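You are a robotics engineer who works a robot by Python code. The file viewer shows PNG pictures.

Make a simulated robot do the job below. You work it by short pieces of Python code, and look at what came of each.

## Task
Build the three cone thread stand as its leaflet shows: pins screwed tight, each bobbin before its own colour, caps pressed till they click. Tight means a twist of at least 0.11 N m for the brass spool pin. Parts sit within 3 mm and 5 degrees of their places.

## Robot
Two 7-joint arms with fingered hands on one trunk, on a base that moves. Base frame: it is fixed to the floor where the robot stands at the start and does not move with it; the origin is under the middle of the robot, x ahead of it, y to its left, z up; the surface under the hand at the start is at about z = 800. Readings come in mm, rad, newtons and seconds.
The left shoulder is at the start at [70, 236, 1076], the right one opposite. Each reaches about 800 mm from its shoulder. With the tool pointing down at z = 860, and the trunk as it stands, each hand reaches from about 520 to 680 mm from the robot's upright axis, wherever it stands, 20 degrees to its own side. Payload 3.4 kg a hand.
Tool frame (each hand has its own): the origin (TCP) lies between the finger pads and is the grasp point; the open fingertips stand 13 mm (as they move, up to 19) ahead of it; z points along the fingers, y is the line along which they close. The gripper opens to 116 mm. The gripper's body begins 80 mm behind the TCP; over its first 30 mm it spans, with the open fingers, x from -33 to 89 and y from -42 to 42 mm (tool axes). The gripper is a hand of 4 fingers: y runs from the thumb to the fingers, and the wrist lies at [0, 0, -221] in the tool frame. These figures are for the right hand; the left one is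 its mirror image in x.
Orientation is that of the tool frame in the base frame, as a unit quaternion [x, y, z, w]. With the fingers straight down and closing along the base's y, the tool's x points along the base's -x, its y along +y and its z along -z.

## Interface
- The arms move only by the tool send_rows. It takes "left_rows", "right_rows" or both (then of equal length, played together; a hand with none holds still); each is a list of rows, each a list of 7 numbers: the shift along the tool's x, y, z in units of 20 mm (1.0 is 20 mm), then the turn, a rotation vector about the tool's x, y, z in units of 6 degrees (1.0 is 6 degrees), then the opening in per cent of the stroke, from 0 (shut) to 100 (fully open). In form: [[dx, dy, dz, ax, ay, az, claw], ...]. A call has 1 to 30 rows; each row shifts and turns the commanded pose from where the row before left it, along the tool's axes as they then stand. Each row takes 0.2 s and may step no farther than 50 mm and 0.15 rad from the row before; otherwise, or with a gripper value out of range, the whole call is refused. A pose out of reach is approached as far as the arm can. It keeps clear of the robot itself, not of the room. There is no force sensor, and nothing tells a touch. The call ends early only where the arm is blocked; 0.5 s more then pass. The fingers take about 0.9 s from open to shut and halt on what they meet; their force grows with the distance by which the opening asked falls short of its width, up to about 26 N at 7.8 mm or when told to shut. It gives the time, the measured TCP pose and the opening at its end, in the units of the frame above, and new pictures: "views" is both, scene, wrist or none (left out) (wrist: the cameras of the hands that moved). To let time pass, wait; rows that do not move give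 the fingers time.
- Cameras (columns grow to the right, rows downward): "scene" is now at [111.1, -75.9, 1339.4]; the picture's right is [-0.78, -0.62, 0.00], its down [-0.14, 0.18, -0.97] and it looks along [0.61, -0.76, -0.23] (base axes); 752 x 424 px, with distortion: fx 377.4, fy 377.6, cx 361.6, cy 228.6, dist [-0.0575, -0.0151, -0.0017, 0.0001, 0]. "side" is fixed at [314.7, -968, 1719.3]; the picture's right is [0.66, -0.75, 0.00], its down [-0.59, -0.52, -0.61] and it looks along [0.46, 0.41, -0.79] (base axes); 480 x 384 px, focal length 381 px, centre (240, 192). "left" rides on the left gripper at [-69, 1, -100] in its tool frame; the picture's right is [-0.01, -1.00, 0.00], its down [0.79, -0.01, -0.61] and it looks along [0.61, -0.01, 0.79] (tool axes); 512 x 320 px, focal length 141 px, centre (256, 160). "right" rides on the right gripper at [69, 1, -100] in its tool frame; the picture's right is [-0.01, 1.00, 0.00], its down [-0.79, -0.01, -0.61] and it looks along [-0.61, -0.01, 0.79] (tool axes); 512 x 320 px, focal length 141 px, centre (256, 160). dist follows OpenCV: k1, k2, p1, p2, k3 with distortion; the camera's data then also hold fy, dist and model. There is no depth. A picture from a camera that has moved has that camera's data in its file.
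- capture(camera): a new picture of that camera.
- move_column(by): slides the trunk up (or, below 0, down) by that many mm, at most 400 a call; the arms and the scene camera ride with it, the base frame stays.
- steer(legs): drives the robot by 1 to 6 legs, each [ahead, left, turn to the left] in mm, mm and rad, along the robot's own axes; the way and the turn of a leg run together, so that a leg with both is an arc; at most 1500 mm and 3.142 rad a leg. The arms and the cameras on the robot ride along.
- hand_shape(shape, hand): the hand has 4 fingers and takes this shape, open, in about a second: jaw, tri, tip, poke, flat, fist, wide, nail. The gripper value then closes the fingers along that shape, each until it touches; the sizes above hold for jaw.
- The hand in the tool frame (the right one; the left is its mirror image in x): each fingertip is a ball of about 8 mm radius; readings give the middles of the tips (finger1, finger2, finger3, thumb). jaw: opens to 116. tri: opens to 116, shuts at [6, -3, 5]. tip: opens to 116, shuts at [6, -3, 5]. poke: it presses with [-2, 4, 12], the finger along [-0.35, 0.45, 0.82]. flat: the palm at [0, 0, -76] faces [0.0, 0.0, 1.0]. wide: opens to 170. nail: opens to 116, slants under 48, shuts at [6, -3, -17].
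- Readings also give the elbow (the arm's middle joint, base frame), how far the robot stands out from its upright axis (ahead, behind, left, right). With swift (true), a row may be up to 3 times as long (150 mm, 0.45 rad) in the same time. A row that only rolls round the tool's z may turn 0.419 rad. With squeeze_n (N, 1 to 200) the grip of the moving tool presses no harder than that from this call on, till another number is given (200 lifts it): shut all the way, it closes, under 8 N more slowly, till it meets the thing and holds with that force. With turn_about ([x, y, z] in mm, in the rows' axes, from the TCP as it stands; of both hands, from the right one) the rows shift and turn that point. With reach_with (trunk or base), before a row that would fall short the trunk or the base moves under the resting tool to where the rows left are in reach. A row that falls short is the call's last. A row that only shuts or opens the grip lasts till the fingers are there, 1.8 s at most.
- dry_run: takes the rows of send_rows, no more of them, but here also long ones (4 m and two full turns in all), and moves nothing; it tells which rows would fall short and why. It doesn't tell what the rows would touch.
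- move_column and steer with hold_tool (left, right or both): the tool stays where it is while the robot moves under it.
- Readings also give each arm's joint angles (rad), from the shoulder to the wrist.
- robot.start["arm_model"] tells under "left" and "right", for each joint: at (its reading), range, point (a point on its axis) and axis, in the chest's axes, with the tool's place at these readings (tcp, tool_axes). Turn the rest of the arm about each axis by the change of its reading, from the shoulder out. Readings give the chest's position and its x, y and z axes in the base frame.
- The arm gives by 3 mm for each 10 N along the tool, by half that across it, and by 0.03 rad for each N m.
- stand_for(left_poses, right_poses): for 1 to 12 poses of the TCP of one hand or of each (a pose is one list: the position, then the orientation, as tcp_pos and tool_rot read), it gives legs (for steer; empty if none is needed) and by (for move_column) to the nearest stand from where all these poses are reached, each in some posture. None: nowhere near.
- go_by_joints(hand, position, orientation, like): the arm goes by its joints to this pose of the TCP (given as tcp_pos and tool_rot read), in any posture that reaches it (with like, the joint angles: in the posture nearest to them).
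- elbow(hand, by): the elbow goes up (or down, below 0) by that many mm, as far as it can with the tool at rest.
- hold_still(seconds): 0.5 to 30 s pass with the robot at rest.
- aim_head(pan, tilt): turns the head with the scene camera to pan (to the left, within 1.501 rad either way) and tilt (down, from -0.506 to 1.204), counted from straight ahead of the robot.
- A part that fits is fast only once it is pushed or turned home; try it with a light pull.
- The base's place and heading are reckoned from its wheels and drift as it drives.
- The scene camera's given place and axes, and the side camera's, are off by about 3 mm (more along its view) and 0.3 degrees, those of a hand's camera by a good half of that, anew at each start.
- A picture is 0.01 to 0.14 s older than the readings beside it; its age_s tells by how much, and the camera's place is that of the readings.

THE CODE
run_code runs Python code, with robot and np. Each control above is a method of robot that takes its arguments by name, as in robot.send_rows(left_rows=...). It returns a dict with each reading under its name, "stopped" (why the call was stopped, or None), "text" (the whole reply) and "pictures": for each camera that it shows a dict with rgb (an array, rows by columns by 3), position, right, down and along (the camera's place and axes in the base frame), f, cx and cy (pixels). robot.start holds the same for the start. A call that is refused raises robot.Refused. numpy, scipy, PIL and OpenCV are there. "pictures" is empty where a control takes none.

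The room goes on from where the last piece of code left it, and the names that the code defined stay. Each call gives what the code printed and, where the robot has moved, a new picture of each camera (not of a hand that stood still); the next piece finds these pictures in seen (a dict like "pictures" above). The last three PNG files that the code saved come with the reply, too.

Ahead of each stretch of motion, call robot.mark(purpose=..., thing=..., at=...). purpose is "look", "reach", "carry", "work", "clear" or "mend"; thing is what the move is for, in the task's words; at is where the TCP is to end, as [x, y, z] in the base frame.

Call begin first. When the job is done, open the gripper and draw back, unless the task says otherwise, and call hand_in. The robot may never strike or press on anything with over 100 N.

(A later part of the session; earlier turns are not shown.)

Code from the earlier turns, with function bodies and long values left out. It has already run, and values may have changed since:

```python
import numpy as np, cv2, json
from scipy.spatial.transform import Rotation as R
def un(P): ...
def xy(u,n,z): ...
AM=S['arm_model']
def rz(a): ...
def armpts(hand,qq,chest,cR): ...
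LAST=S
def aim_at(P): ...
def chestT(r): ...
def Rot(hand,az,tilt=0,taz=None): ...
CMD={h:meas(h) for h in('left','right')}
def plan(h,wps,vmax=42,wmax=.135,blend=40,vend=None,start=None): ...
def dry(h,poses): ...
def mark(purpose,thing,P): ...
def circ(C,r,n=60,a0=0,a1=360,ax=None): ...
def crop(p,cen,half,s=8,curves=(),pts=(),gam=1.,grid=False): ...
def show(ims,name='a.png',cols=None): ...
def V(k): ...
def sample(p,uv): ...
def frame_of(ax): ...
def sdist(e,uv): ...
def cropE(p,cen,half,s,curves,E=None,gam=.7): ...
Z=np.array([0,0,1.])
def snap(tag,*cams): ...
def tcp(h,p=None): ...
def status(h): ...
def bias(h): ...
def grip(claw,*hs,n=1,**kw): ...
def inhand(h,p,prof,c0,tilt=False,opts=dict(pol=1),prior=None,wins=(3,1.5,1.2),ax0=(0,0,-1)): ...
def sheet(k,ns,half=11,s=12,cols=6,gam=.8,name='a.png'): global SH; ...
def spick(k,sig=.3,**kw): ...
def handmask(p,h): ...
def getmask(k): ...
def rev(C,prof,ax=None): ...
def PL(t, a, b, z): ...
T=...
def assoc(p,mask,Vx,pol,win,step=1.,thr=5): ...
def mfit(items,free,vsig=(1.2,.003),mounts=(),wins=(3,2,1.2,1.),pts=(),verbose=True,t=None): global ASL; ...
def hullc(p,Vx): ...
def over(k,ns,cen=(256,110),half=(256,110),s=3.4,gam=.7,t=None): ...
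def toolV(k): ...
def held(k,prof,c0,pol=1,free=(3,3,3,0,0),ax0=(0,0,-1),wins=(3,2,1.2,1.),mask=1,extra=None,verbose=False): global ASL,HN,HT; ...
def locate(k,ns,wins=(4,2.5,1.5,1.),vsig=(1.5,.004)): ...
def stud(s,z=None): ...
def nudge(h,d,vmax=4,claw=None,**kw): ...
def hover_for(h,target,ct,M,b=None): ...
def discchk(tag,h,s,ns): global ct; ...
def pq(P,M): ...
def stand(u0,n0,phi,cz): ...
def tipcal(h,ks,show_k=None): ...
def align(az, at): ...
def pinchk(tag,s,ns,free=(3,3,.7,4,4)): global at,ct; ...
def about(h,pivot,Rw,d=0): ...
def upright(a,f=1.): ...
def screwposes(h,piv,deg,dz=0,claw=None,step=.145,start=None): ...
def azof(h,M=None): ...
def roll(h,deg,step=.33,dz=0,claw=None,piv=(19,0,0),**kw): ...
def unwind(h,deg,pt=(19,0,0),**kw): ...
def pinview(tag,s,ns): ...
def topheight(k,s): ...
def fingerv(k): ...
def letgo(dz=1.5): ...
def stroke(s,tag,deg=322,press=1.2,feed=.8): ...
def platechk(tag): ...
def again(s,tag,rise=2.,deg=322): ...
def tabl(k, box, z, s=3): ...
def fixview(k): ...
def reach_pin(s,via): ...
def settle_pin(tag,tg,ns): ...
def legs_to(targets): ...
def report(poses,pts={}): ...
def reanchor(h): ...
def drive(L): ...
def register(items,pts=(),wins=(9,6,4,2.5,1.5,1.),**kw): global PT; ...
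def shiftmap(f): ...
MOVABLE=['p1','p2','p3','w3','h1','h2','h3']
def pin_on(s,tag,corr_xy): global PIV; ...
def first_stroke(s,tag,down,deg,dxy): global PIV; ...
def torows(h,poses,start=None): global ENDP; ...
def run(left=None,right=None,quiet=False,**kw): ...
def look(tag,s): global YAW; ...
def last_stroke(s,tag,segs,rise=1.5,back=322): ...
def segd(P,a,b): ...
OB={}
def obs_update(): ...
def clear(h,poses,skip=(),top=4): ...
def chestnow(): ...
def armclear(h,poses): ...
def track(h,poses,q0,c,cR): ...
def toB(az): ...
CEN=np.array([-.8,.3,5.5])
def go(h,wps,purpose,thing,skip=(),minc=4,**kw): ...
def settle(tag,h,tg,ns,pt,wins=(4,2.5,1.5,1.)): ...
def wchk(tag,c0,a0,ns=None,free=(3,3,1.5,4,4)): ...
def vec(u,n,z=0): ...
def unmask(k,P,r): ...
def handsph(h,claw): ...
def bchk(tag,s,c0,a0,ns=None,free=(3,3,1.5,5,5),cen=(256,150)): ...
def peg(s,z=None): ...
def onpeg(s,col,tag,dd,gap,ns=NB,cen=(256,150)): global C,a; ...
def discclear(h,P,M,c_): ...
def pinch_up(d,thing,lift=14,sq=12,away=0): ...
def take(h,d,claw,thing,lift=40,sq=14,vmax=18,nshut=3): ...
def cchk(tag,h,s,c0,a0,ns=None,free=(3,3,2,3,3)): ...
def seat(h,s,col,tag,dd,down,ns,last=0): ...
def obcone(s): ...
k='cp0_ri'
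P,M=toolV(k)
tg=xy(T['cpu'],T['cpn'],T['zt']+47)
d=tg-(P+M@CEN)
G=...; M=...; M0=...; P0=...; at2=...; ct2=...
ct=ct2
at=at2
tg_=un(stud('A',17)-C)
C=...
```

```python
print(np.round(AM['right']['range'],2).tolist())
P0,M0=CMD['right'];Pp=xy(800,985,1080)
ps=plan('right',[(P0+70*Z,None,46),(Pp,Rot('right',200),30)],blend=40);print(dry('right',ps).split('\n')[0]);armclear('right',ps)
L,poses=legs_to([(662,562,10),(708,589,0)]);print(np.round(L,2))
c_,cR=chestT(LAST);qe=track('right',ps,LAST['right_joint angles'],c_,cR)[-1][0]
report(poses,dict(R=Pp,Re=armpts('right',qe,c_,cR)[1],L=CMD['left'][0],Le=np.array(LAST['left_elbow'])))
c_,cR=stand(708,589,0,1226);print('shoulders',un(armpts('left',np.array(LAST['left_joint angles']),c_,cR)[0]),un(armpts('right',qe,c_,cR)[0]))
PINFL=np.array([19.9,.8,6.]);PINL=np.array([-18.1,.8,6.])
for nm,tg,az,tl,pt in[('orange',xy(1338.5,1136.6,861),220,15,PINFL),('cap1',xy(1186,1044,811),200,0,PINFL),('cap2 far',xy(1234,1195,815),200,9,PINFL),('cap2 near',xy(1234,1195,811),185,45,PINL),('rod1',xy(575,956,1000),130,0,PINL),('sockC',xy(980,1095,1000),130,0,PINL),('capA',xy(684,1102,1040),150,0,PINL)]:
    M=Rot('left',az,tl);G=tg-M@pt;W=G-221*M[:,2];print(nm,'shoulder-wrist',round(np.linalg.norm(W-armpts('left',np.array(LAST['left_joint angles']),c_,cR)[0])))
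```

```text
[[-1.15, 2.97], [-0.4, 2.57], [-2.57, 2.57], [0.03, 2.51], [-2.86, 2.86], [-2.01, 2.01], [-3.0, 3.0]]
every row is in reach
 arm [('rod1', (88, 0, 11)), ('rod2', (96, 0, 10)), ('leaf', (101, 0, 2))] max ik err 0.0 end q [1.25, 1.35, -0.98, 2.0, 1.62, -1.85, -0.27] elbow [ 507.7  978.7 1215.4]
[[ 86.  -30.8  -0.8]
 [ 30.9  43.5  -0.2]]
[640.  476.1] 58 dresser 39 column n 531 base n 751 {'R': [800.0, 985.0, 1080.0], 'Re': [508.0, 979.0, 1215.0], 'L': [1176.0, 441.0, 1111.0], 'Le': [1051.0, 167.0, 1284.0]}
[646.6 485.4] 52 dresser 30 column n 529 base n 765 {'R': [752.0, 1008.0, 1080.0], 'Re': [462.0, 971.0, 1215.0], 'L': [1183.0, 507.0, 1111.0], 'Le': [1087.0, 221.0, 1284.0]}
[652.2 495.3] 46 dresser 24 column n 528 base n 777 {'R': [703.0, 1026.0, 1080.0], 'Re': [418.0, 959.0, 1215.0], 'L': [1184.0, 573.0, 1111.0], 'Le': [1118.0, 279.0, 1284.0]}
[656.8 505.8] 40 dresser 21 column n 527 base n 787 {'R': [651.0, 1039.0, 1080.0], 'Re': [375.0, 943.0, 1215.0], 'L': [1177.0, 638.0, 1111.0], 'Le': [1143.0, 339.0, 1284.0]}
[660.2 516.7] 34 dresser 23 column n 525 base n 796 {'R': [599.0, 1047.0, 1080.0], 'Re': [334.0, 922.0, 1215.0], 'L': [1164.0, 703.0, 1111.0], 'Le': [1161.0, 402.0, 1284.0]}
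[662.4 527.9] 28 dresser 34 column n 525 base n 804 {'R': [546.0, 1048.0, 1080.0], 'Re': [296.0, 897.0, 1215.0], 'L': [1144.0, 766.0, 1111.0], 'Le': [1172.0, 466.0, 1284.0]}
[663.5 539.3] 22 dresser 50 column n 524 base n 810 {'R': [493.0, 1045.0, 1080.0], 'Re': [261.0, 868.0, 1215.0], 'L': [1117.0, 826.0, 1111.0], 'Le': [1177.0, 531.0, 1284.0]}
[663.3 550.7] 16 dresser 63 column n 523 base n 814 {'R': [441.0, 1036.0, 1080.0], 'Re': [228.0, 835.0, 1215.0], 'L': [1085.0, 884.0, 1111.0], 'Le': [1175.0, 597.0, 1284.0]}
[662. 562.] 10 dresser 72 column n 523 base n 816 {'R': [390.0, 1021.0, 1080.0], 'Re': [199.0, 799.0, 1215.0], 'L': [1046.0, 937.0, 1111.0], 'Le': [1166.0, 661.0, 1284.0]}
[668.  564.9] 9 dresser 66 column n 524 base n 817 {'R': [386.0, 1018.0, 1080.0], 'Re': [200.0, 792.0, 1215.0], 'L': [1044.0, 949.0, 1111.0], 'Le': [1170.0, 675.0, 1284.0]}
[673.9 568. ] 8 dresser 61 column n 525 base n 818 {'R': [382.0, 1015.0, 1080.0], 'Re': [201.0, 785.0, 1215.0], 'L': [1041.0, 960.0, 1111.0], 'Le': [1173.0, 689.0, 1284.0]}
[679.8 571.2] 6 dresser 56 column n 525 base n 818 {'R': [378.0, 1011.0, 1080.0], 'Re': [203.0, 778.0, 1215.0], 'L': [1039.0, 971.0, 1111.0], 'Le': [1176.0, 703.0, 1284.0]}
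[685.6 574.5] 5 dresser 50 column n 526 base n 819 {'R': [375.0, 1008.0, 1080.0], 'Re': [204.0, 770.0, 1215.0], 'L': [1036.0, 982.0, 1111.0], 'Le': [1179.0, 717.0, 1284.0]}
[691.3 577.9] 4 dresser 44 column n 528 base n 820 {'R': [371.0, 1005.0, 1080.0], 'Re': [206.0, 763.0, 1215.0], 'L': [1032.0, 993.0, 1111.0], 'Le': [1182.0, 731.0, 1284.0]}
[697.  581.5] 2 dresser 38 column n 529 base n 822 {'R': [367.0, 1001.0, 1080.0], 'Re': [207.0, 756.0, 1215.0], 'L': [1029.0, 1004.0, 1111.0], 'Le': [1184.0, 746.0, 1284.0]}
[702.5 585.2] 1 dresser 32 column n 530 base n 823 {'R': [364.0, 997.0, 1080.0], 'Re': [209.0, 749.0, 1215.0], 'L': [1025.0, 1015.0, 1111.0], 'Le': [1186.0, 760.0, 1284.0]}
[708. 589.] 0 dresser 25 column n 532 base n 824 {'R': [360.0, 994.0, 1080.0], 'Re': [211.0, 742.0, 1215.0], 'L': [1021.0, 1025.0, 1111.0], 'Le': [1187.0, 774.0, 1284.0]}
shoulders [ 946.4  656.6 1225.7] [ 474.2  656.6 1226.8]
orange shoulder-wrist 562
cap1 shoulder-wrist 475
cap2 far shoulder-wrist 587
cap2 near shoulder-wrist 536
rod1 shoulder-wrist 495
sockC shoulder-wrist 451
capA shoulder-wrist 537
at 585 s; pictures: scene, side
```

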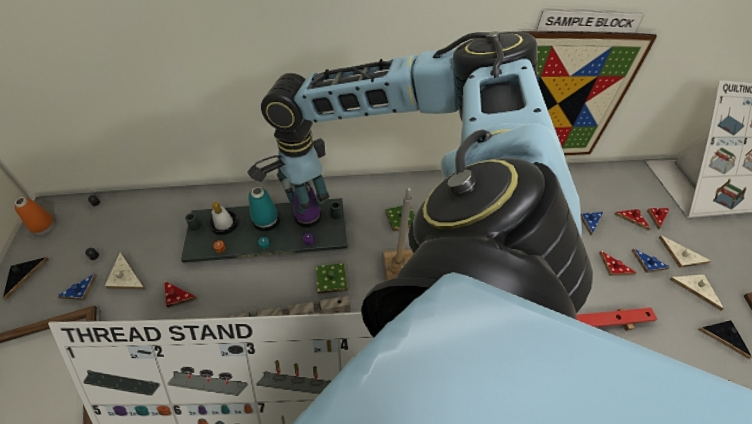

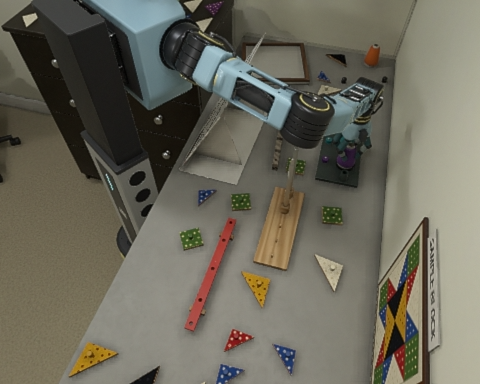

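```python
P0,M0=CMD['right'];mark('clear','purple thread cone',Pp)
run(right=[(P0+1*Z,M0,36),(P0+3*Z,M0,46)],quiet=True);obcone('A')
go('right',[(P0+75*Z,None,46),(Pp,Rot('right',190),30)],'clear','purple thread cone',blend=40,minc=2)
snap('e0','right','scene')
L,poses=legs_to([(650,560,10),(704,588,0)]);report(poses[:8:1]+poses[-1:])
x,y,h_=LAST['robot x, y, heading'];c1,h1=poses[-1];Gl=c1+rz(h1-h_)@(CMD['left'][0]-np.array([x,y,0]))
mark('reach','orange thread cone',Gl)
r=drive(L);print(r.get('stopped'));STAND='s4'
```

```text
13 rows
 clear [('coneA', (9.6, 0, [-19.0, -35.0, 5.0])), ('pinA', (26.8, 0, [-19.0, -35.0, 5.0])), ('coneB', (28.2, 0, [19.0, 38.0, -4.0])), ('wA', (31.6, 0, [-19.0, -35.0, 5.0]))]
 arm [('rod1', (89, 0, 11)), ('rod2', (97, 0, 10)), ('leaf', (101, 0, 2))] max ik err 0.0 end q [1.25, 1.34, -0.98, 1.99, 1.62, -1.86, -0.1] elbow [ 507.9  978.7 1214.8]
every row is in reach
right tcp [ 799.3  983.5 1078.9] err [-0.8 -1.5 -1.2] rot err [-0.14, -0.29, -0.16] w 34.8 elbow [ 503.6  980.8 1212.3] q [1.2, 1.35, -0.92, 2.03, 1.62, -1.86, -0.08] chest 1225.6
[640.1 476.1] 58 dresser 39 column n 531 base n 752 {}
[645.2 485.7] 52 dresser 32 column n 530 base n 765 {}
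[649.2 495.8] 46 dresser 27 column n 528 base n 777 {}
[652.2 506.3] 40 dresser 26 column n 527 base n 788 {}
[654. 517.] 34 dresser 29 column n 526 base n 797 {}
[654.7 527.9] 28 dresser 41 column n 525 base n 804 {}
[654.3 538.7] 22 dresser 59 column n 523 base n 809 {}
[652.7 549.5] 16 dresser 73 column n 522 base n 813 {}
[650. 560.] 10 dresser 83 column n 521 base n 814 {}
[704. 588.] 0 dresser 29 column n 531 base n 823 {}
left tcp [1012.6 1028.3 1112.4] err [ 4.  -4.   1.2] rot err [0.1, -0.01, -0.6] w 79.4 elbow [1183.2  776.1 1282. ] q [2.12, 1.2, -1.86, 1.89, -1.32, 1.71, 2.12] chest 1226.3
right tcp [ 354.5  988.  1080.4] err [ 5.9 -2.1  0.4] rot err [-0.12, -0.15, -0.68] w 34.8 elbow [ 202.9  735.8 1210.6] q [1.2, 1.35, -0.92, 2.03, 1.62, -1.86, -0.08] chest 1226.3
[702.6 591.    0. ] -0.9193295580969902
None
at 594 s; pictures: scene, right, left, side
```

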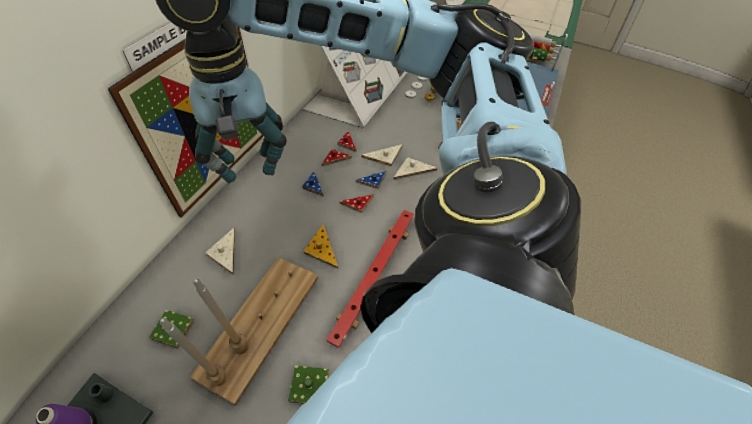

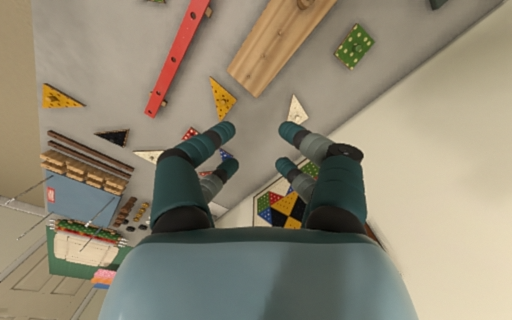

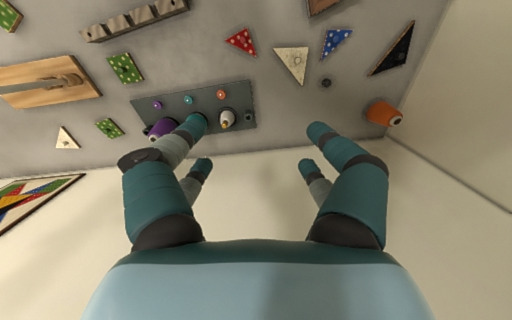

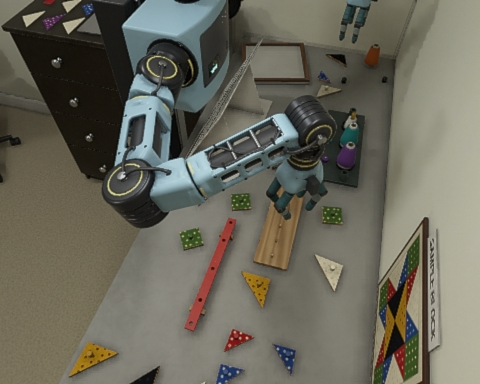

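```python
for h in CMD: reanchor(h)
snap('f0','left','right','scene')
mark('look','orange thread cone',CMD['left'][0]);aim_at(xy(930,1090,900));snap('f1','scene')
MOVABLE+=['co','cp','ct']
NL=['plate','sockC','holdC','bobA','bobB','bobC']
for s in 'ABC': T['bz'+s]=T['pH']+.5;T['bu'+s]=0.;T['bn'+s]=0.;T['hu'+s]=0.;T['hn'+s]=0.;T['hz'+s]=17.
print(T['pu'],T['pn'],T['pyaw'])
f=register({'f0_le':['plate','holdC'],'f1_sc':['plate']},vsig=(1.2,.003),wins=(7,5,3,2,1.2,1))
show([over('f0_le',['plate','holdC','sockC','co'],(256,100),(180,70),s=4),over('f1_sc',['plate','holdC','sockC','sockA','co'],(376,212),(376,212),s=1.9)],'c.png',cols=1)
```

```text
831.8680707141009 1099.0583824086743 -1.374291245385824
med 0.202 n 297 pu=834.01±1.29 pn=1099.01±1.25 pyaw=-1.38±0.14
  verr f0_le [-0.2 -0.3 -0.2] [0.02, 0.14, -0.02]
  verr f1_sc [ 0.2  0.3 -0.7] [-0.14, -0.02, 0.0]
at 596 s; pictures: scene, side, c.png
```

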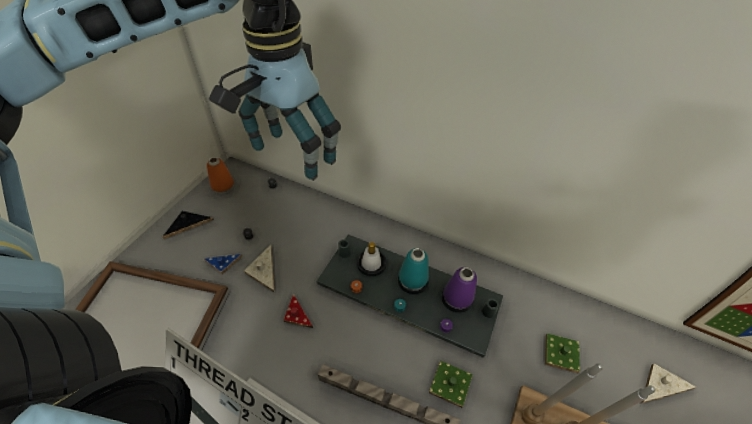

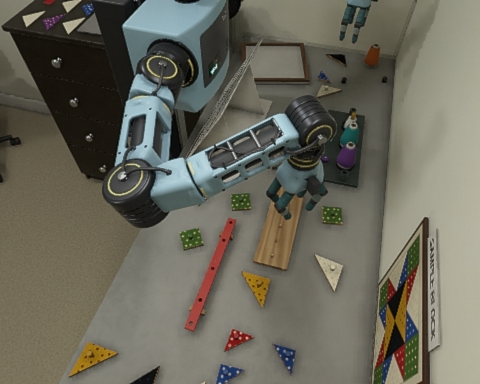

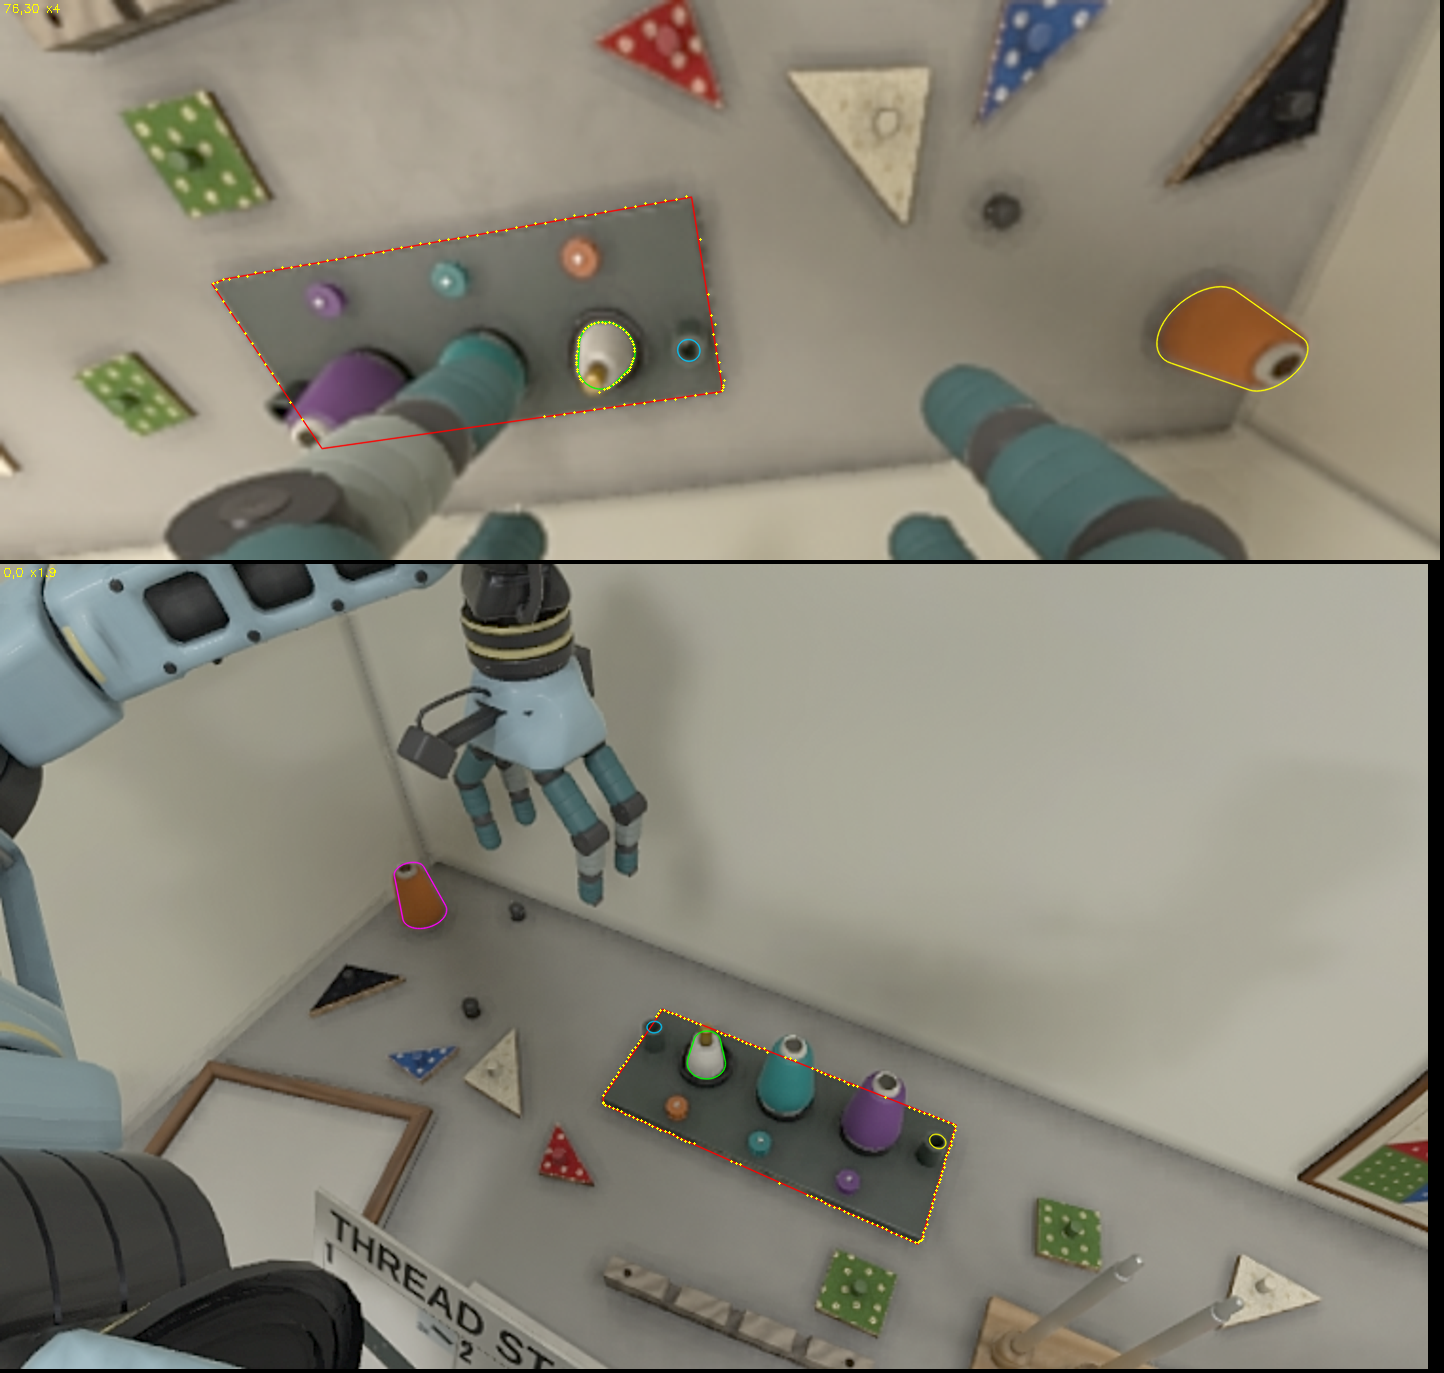

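```python
shiftmap(f)
def obs_all():
    obs_update()
    for s in 'ABC': OB['pin'+s]=(stud(s,20),stud(s,68),6.5);OB['w'+s]=(stud(s,30),stud(s,42),16.5)
    for sg,s in((-1,'A'),(1,'C')): OB['sock'+s]=(PL(T,sg*T['ku'],0,15),PL(T,sg*T['ku'],0,34),11.5)
    for s in 'ABC':
        if 'cone'+s in OB: obcone(s)
obs_all();OB['endwall']=(xy(1397+1e4,1100,0),xy(1397+1e4,1100,2000),1e4);OB['orange']=(xy(T['cou'],T['con'],815),xy(T['cou'],T['con'],866),20)
def armclear(h,poses):
    c_,cR=chestT(LAST);tr=track(h,poses,LAST[h+'_joint angles'],c_,cR);best={}
    for i,(qq,e,el) in enumerate(tr):
        A=armpts(h,qq,c_,cR);W=np.vstack([A[0]+(A[1]-A[0])*t for t in np.linspace(0,1,8)]+[A[1]+(A[2]-A[1])*t for t in np.linspace(0,1,8)])
        for n_,(a,b,r) in OB.items():
            d=segd(W,a,b)-55-r;j=d.argmin()
            if n_ not in best or d[j]<best[n_][0]: best[n_]=(round(float(d[j])),i,int(j))
    print(' arm',sorted(best.items(),key=lambda kv:kv[1][0])[:3],'max ik err',np.max([np.max(np.abs(t_[1])) for t_ in tr]).round(2),'end q',np.round(tr[-1][0],2).tolist(),'elbow',tr[-1][2])
    return min(v[0] for v in best.values())
M=Rot('left',232,16);tg=xy(T['cou'],T['con'],T['zt']+60);G=tg-M@PINFL
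wp=[(G+vec(-60,-40,110),M,50),(G+vec(-5,-4,62),M,48),(G+42*Z,None,48)]
ps=plan('left',wp+[(G,None,46)],blend=30);clear('left',ps);armclear('left',ps);print(dry('left',ps))
```

```text
clear [('orange', (5.9, 13, [19.0, 35.0, 5.0])), ('endwall', (21.0, 12, [19.0, -56.0, -48.0])), ('wall', (50.1, 12, [19.0, 56.0, -48.0])), ('sockC', (210.4, 4, [-19.0, 43.0, 5.0]))]
 arm [('endwall', (65, 12, 15)), ('leaf', (95, 13, 3)), ('strut', (122, 13, 1))] max ik err 0.0 end q [1.42, 1.0, -2.01, 0.71, -1.36, 0.92, 2.22] elbow [1154.7  830.1 1187.9]
every row is in reach
left fingertips at the last pose, as now bent (base frame): [[1645.0, -507.0, 851.0], [1681.0, -516.0, 861.0], [1703.0, -422.0, 861.0], [1668.0, -414.0, 852.0]]
at 596 s; pictures: scene, side
```

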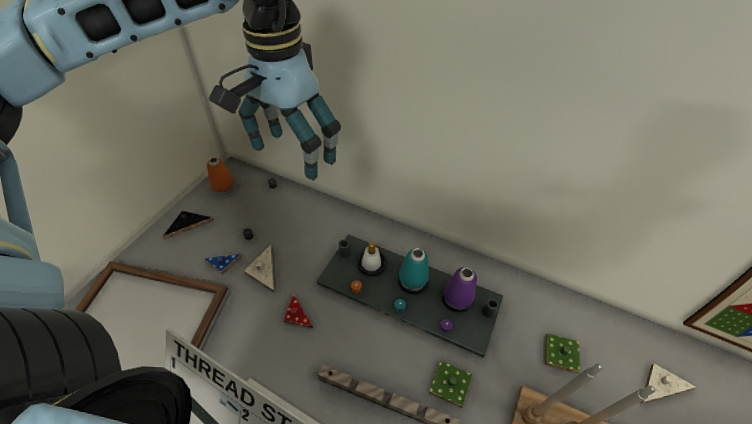

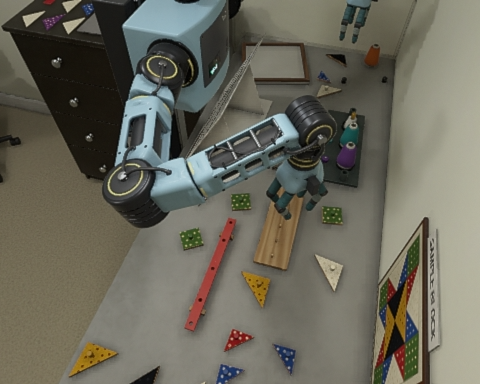

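```python
go('left',wp,'reach','orange thread cone',blend=30,minc=3)
snap('co0','left');k='co0_le';unmask(k,xy(T['cou'],T['con'],855),26);mfit({k:['co','coh','cot']},dict(cou=3.,con=3.),vsig=(.8,.002),wins=(5,3,1.5,1));P,M=toolV(k);p=V(k)
tg=xy(T['cou'],T['con'],T['zt']+60);d=tg-(P+M@PINFL);print(M.T@d,un(d));ty=LAST['left_fingertips'];print(ty)
tips=[P+M@(np.array(t_)+[.9,.8,1.]) for t_ in ty];cs=[circ(t_,7.5,30,ax=frame_of((t_-p['position'])/np.linalg.norm(t_-p['position']))[1]) for t_ in tips]
show([over(k,['co','coh','cot'],(256,160),(256,160),s=2.4),crop(p,(256,145),(70,45),7,curves=cs,gam=.7)],'c.png',cols=1)
```

```text
13 rows
 clear [('endwall', (20.9, 12, [19.0, -56.0, -48.0])), ('orange', (23.7, 12, [19.0, 36.0, 5.0])), ('wall', (49.8, 12, [19.0, 56.0, -48.0])), ('sockC', (210.4, 4, [-19.0, 43.0, 5.0]))]
 arm [('endwall', (65, 12, 15)), ('leaf', (106, 12, 3)), ('strut', (125, 0, 0))] max ik err 0.0 end q [1.56, 1.08, -2.03, 0.83, -1.43, 1.0, 2.27] elbow [1166.9  817.1 1210.5]
every row is in reach
left tcp [1323.5 1123.4  903.1] err [-1.4  0.3 -0.4] rot err [-0.09, -0.31, -0.12] w 56.2 elbow [1166.   819.8 1210.7] q [1.56, 1.08, -2.03, 0.83, -1.43, 1.0, 2.26] chest 1226.2
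med 0.226 n 175 cou=1341.31±0.85 con=1135.17±0.84
  verr co0_le [-0.   0.1  0.1] [0.0, 0.07, -0.01]
[-10.6  -2.7  40. ] [  2.1  -1.7 -41.4]
[[-19.0, 35.6, 5.9], [19.4, 36.4, 4.9], [18.2, -36.1, 5.0], [-17.8, -37.0, 3.1]]
at 599 s; pictures: scene, left, side, c.png
```

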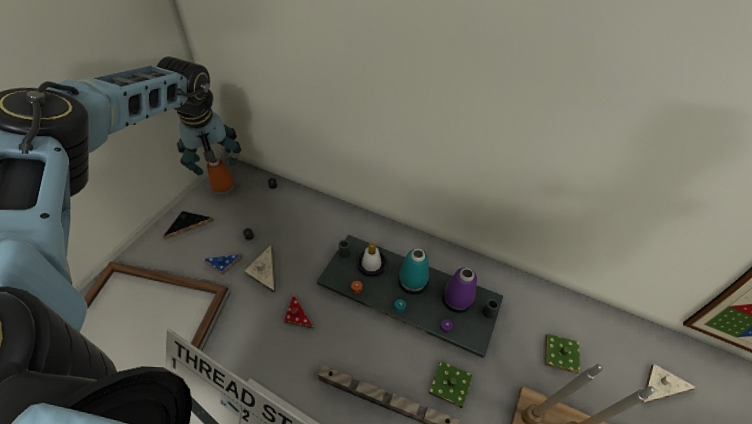

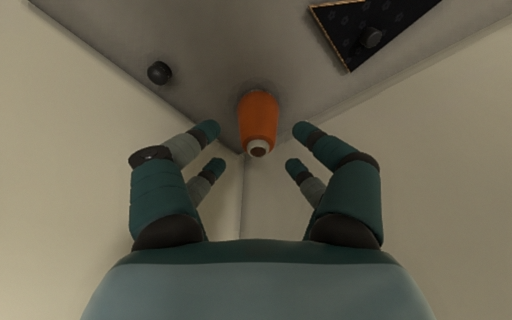

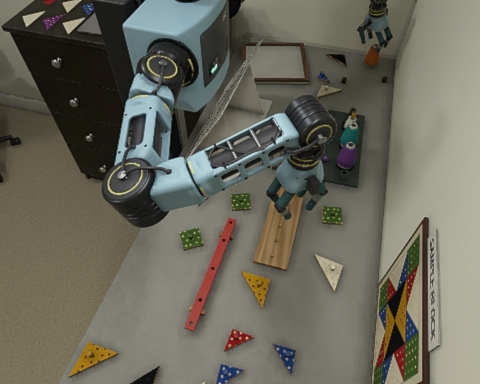

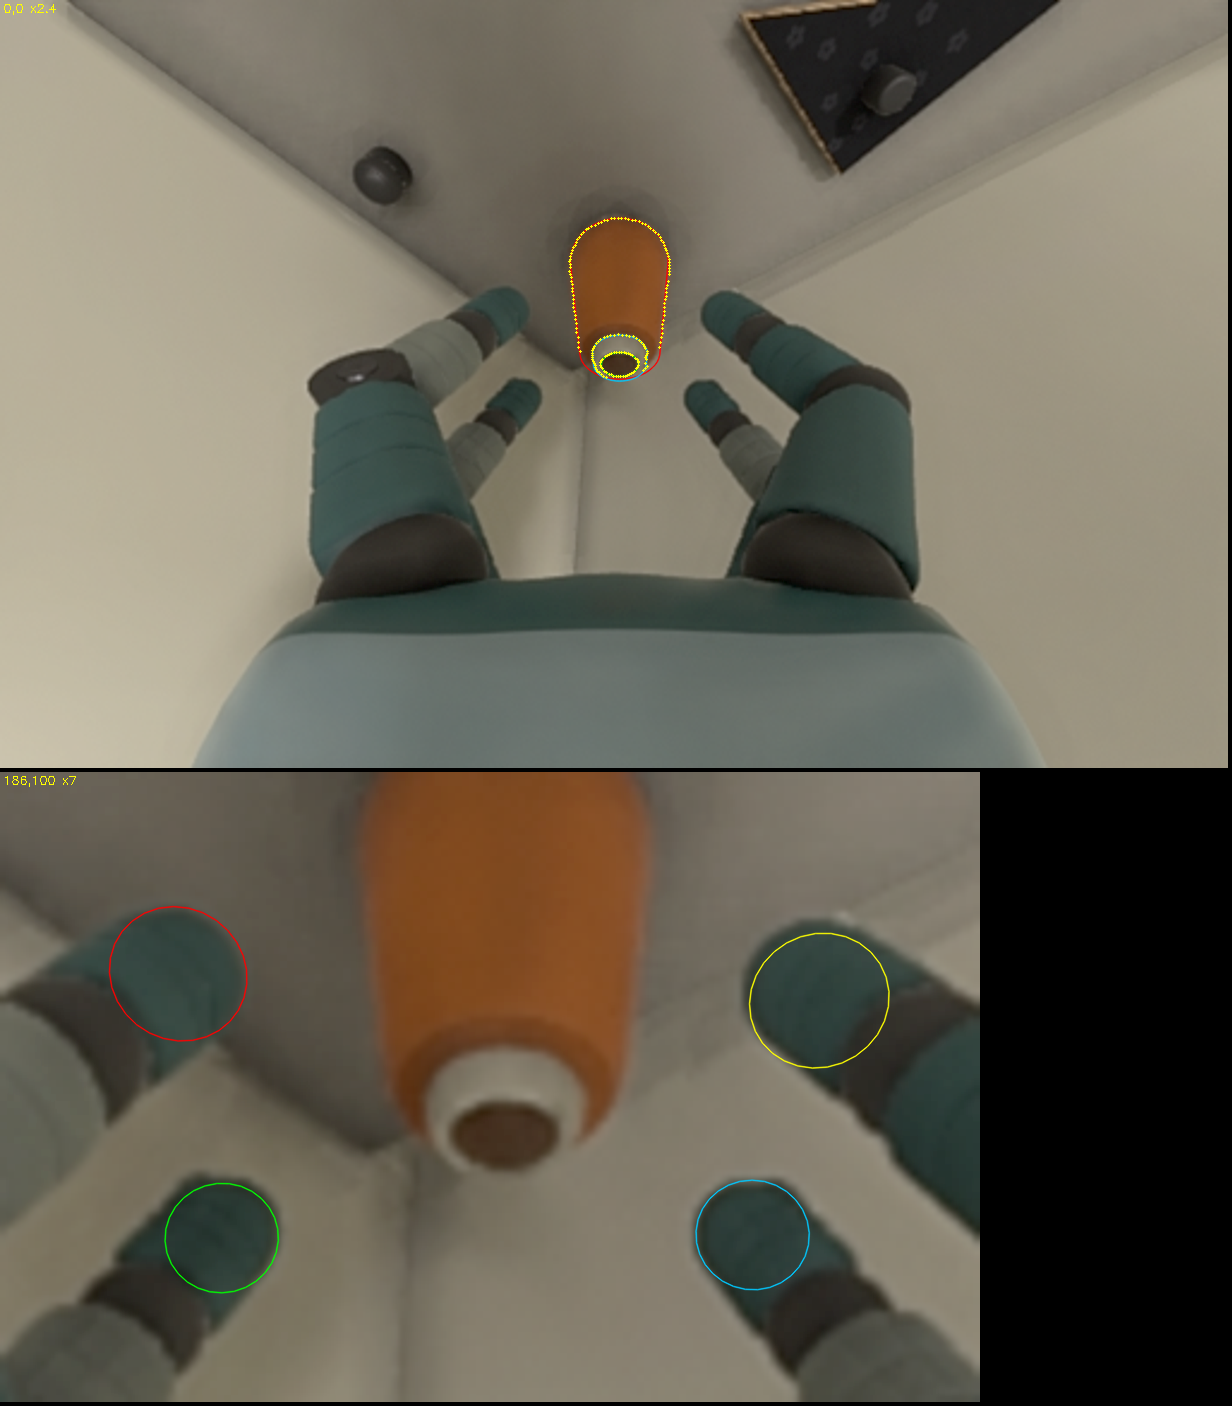

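```python
G=CMD['left'][0]+d;mark('reach','orange thread cone',G)
run(left=plan('left',[(CMD['left'][0]+d*[1,1,.3],None,48),(G,None,45)],vmax=16,blend=8))
snap('co1','left');k='co1_le';unmask(k,xy(T['cou'],T['con'],862),24);mfit({k:['co','coh','cot']},{},vsig=(1.5,.002),wins=(3,2,1.2,1),verbose=False);P,M=toolV(k);p=V(k)
d=tg-(P+M@PINFL);print(M.T@d,un(d))
show([over(k,['co','coh','cot'],(256,150),(70,60),s=6)],'c.png')
```

```text
left tcp [1326.3 1123.3  861.2] err [-0.7  1.8 -0.9] rot err [-0.09, -0.33, -0.13] w 52.1 elbow [1155.4  828.8 1189.1] q [1.42, 1.01, -2.0, 0.71, -1.35, 0.92, 2.21] chest 1226.2
[-0.1 -0.4 -0.3] [ 0.1 -0.5  0.2]
at 601 s; pictures: scene, left, side, c.png
```

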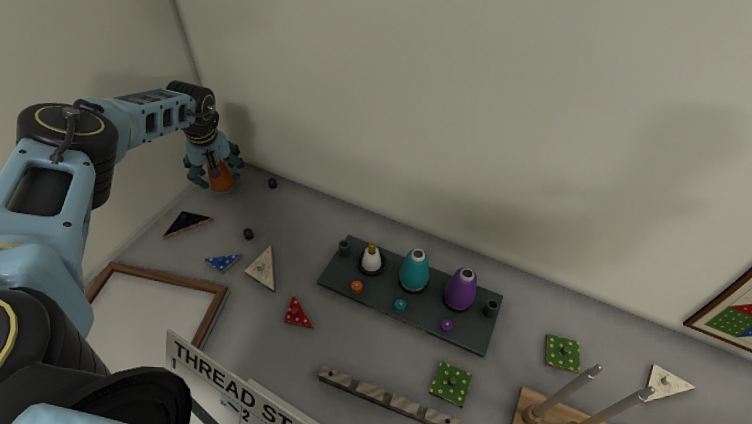

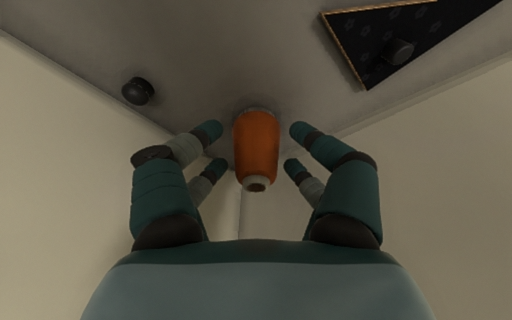

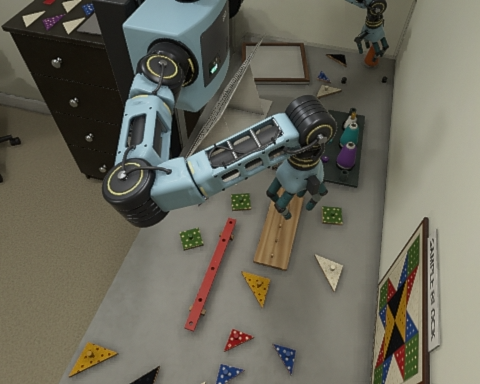

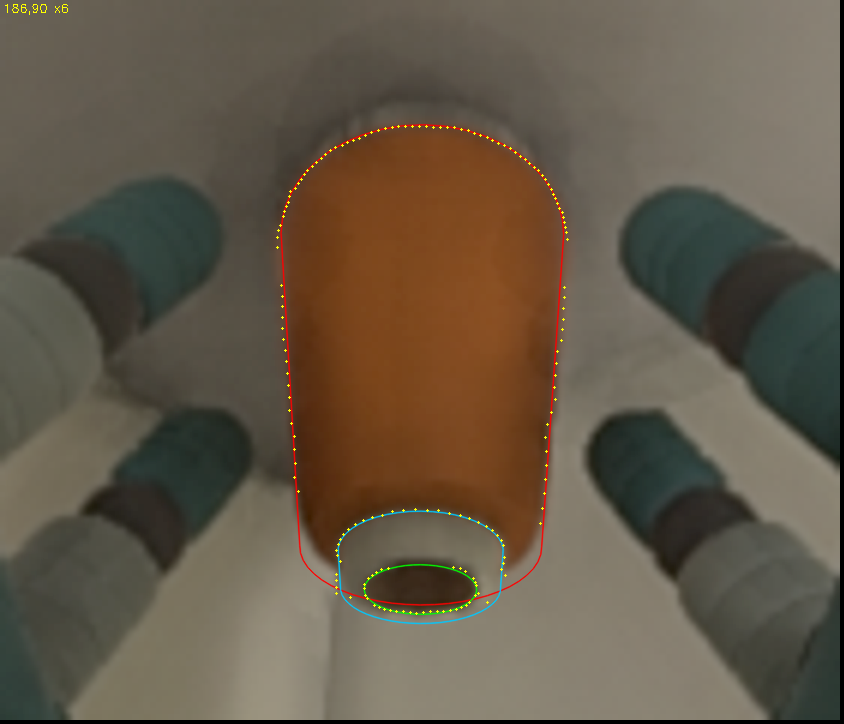

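```python
P0,M0=CMD['left'];P1=P0+M0@np.array([.6,-.3,0]);Mg=M.copy()
run(left=[(P1,M0,40),(P1,M0,0),(P1,M0,0),(P1,M0,0)],squeeze_n=16);print(LAST['left_fingertips'])
mark('carry','orange thread cone',P1+25*Z)
run(left=plan('left',[(P1+vec(-3,-2,25),None,0)],vmax=10));print(LAST['left_fingertips'])
at0=Mg.T@Z;C,a,ct,at=cchk('co2','left','o',PINFL-60*at0+[-.6,0,0],at0,free=(3,3,2,3,3))
```

```text
left tcp [1327.2 1122.5  861.5] err [-0.4  0.8 -0.8] rot err [-0.07, -0.34, -0.13] w 7.4 elbow [1153.3  826.7 1189.7] q [1.41, 1.01, -2.0, 0.7, -1.35, 0.92, 2.2] chest 1226.2
[[-18.3, 6.3, 5.1], [18.8, 24.3, 4.0], [18.7, -25.6, 4.5], [-18.3, -4.0, 4.3]]
left tcp [1323.6 1120.8  886.7] err [-1.   1.2 -0.6] rot err [-0.16, -0.42, -0.17] w 7.4 elbow [1166.4  815.1 1205.3] q [1.51, 1.08, -2.01, 0.83, -1.42, 0.97, 2.26] chest 1226.2
[[-18.3, 6.3, 5.1], [18.8, 24.3, 4.0], [18.7, -25.6, 4.5], [-18.3, -4.0, 4.3]]
cone [1338.7 1133.6  826.2] [ 2.9  0.8 63.5] [15.7 -0.2] world tilt [ 0.4 -0.1] {'held': 68, 'held0': 40, 'held1': 36}
at 610 s; pictures: scene, left, side, c.png
```

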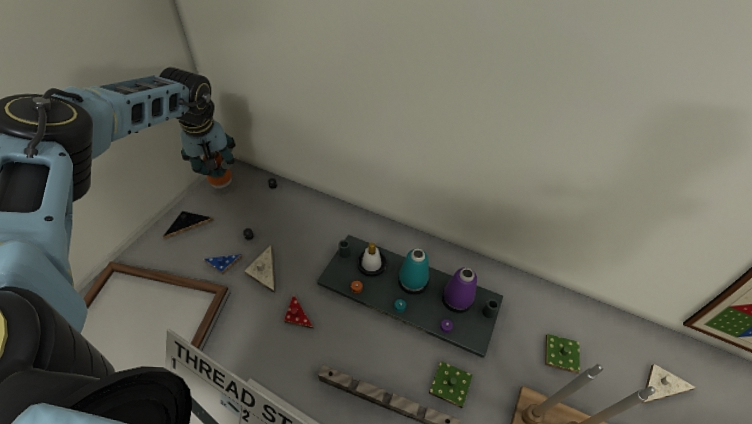

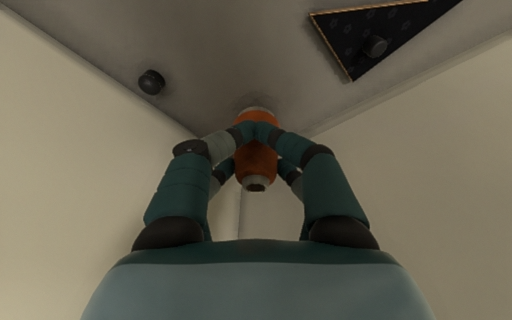

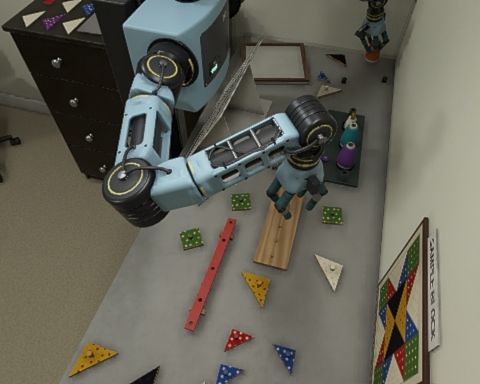

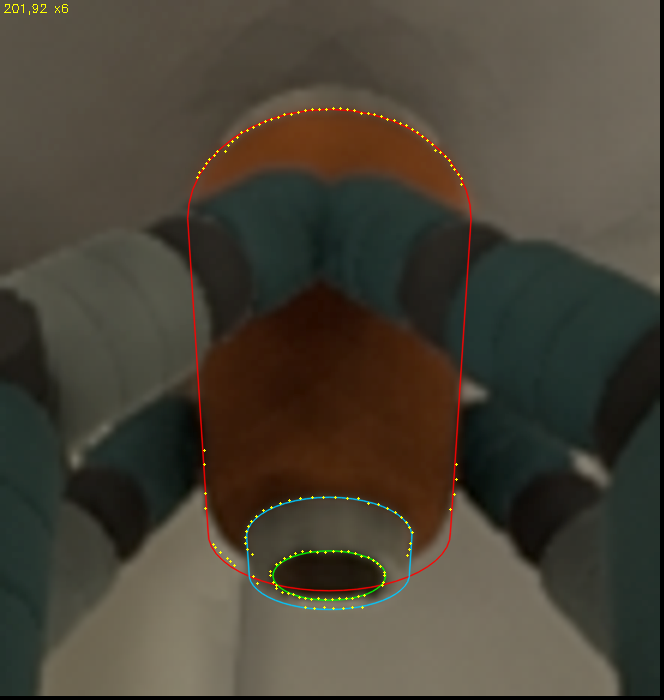

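```python
def alignh(h,az,at):
    M=Rot(h,az);a=M@at;ax=np.cross(a,Z);s=np.linalg.norm(ax)
    return (R.from_rotvec(ax/s*np.arcsin(s)).as_matrix()@M) if s>1e-6 else M
OB.pop('orange')
M=alignh('left',180,at);G=stud('C',T['tB']-4)-M@ct;P0=CMD['left'][0]
go('left',[(P0+vec(-50,-20,62),None,0),(G+vec(50,0,34),M,0),(G+26*Z,M,0),(G,None,0)],'carry','orange thread cone',blend=22,vmax=32)
NK=['plate','sockC','pegA','pegB','pegC']
C,a,ct2,at2=cchk('co3','left','o',ct,at,NK,free=(2,2,1,2,2));print('to go',un(stud('C',17)-C),LAST['left_fingertips'])
P0,M0=CMD['left'];clear('left',[(P0-53*Z,M0,20),(P0-53*Z,M0,46)]);armclear('left',[(P0-53*Z,M0,20)])
```

```text
17 rows
 clear [('endwall', (34.3, 0, [19.0, -47.0, -48.0])), ('pinC', (48.9, 16, [19.0, 8.0, 5.0])), ('coneB', (62.5, 16, [19.0, 21.0, -13.0])), ('wC', (62.7, 16, [-19.0, 8.0, 5.0]))]
 arm [('endwall', (73, 0, 15)), ('leaf', (108, 0, 3)), ('strut', (125, 0, 0))] max ik err 0.0 end q [1.72, 0.98, -2.0, 2.0, -1.88, 1.13, 2.68] elbow [1151.6  839.6 1239.2]
every row is in reach
left tcp [ 921.8 1076.3  934.1] err [-0.6 -0.4  2.2] rot err [0.06, 0.1, -0.1] w 7.4 elbow [1150.4  835.3 1250.2] q [1.8, 0.98, -2.08, 2.01, -1.86, 1.09, 2.69] chest 1223.7
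 locate co3_le [-1.6 -1.2 -0. ] [-0.09, -0.01, -0.06] {'plate': 184, 'sockC': 32, 'pegA': 10, 'pegB': 7, 'pegC': 6}
cone [ 919.6 1095.4  874.1] [ 2.7  0.6 63.3] [15.5 -0. ] world tilt [-0.1 -0.4] {'held': 74, 'held0': 42, 'held1': 31}
to go [  2.1   1.5 -55.8] [[-18.3, 6.3, 5.1], [18.8, 24.3, 4.0], [18.7, -25.6, 4.5], [-18.3, -4.0, 4.3]]
 clear [('pinC', (6.9, 0, [19.0, 20.0, 5.0])), ('wC', (16.1, 0, [19.0, 20.0, 5.0])), ('coneB', (16.9, 1, [19.0, 45.0, -22.0])), ('sockC', (31.0, 1, [19.0, -35.0, 5.0]))]
 arm [('leaf', (108, 0, 3)), ('strut', (123, 0, 0)), ('coneB', (163, 0, 15))] max ik err 0.0 end q [1.68, 0.91, -2.12, 1.93, -1.96, 0.99, 2.74] elbow [1139.2  851.9 1228.5]
at 617 s; pictures: scene, left, side, c.png
```

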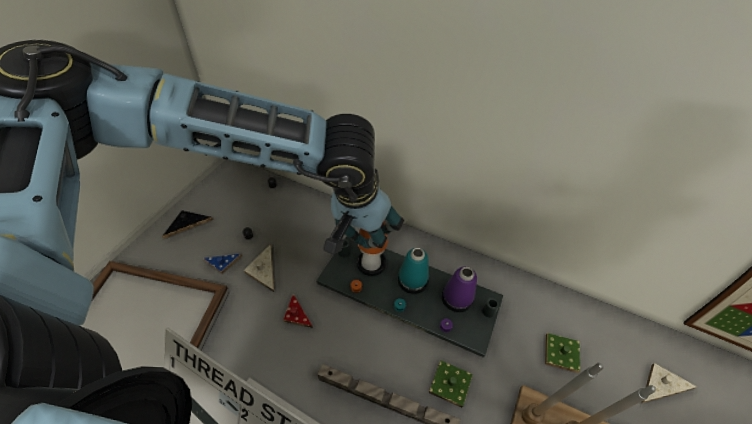

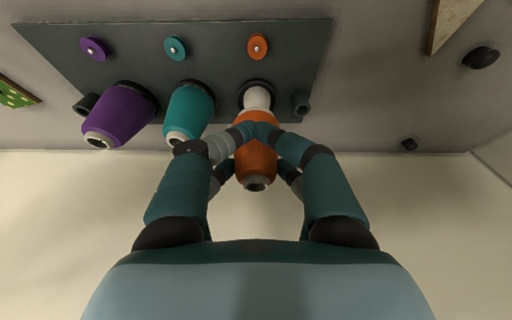

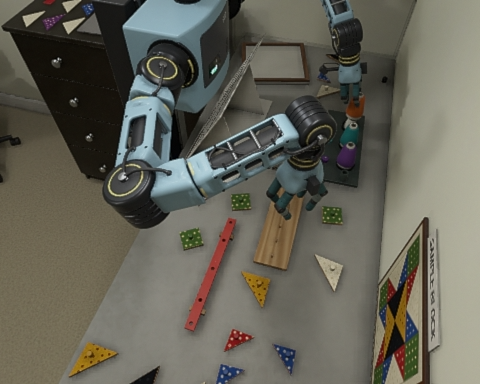

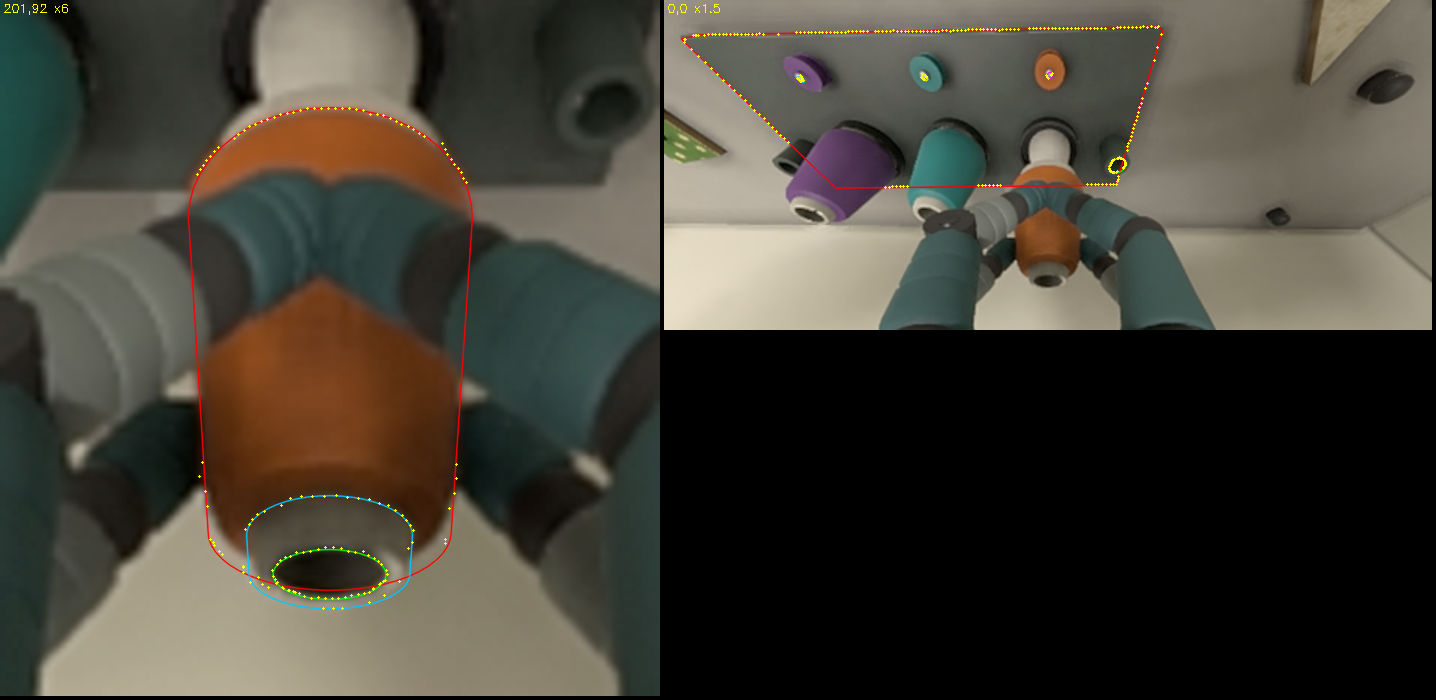

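```python
ct=ct2;at=at2
mark('carry','orange thread cone',CMD['left'][0]-56*Z)
C=seat('left','C','o','co4',vec(2.,1.4),48,NK)
tg_=un(stud('C',17)-C)
if np.hypot(*tg_[:2])<3 and -11<tg_[2]<-3:
    nudge('left',vec(tg_[0]*.85,tg_[1]*.85,tg_[2]-.8),vmax=3)
    C,a,c2,a2=cchk('co5','left','o',ct,at,NK,free=(2,2,2,2,2));print('to go',un(stud('C',17)-C),'tool z - cmd',round(toolV('co5_le')[0][2]-CMD['left'][0][2],1))
```

```text
locate co4_le [-2.4 -1.6  0.4] [0.12, 0.1, -0.11] {'plate': 153, 'sockC': 19, 'pegA': 13, 'pegB': 8, 'pegC': 3}
cone [ 921.5 1096.9  826.2] [ 3.2  0.7 63.2] [14.9 -0.1] world tilt [ 0.  -0.9] {'held': 67, 'held0': 42, 'held1': 34}
to go [ 0.2 -0.  -7.8] tool z - cmd 2.2 reading 2.1
left tcp [ 922.6 1076.9  881.9] err [-1.9 -1.2  6.5] rot err [-0.07, 0.76, -0.04] w 8.6 elbow [1144.1  845.1 1224.3] q [1.64, 0.94, -2.07, 1.94, -1.99, 1.01, 2.73] chest 1224.5
 locate co5_le [-1.2 -1.9  0.4] [0.1, 0.09, -0.11] {'plate': 166, 'sockC': 6, 'pegA': 11, 'pegB': 6, 'pegC': 6}
cone [ 920.6 1093.2  823.8] [ 1.   0.6 61. ] [15.6  2.3] world tilt [-2.4 -0.8] {'held': 57, 'held0': 43, 'held1': 42}
to go [ 1.2  3.7 -5.5] tool z - cmd 6.7
at 622 s; pictures: scene, left, side, c.png
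```

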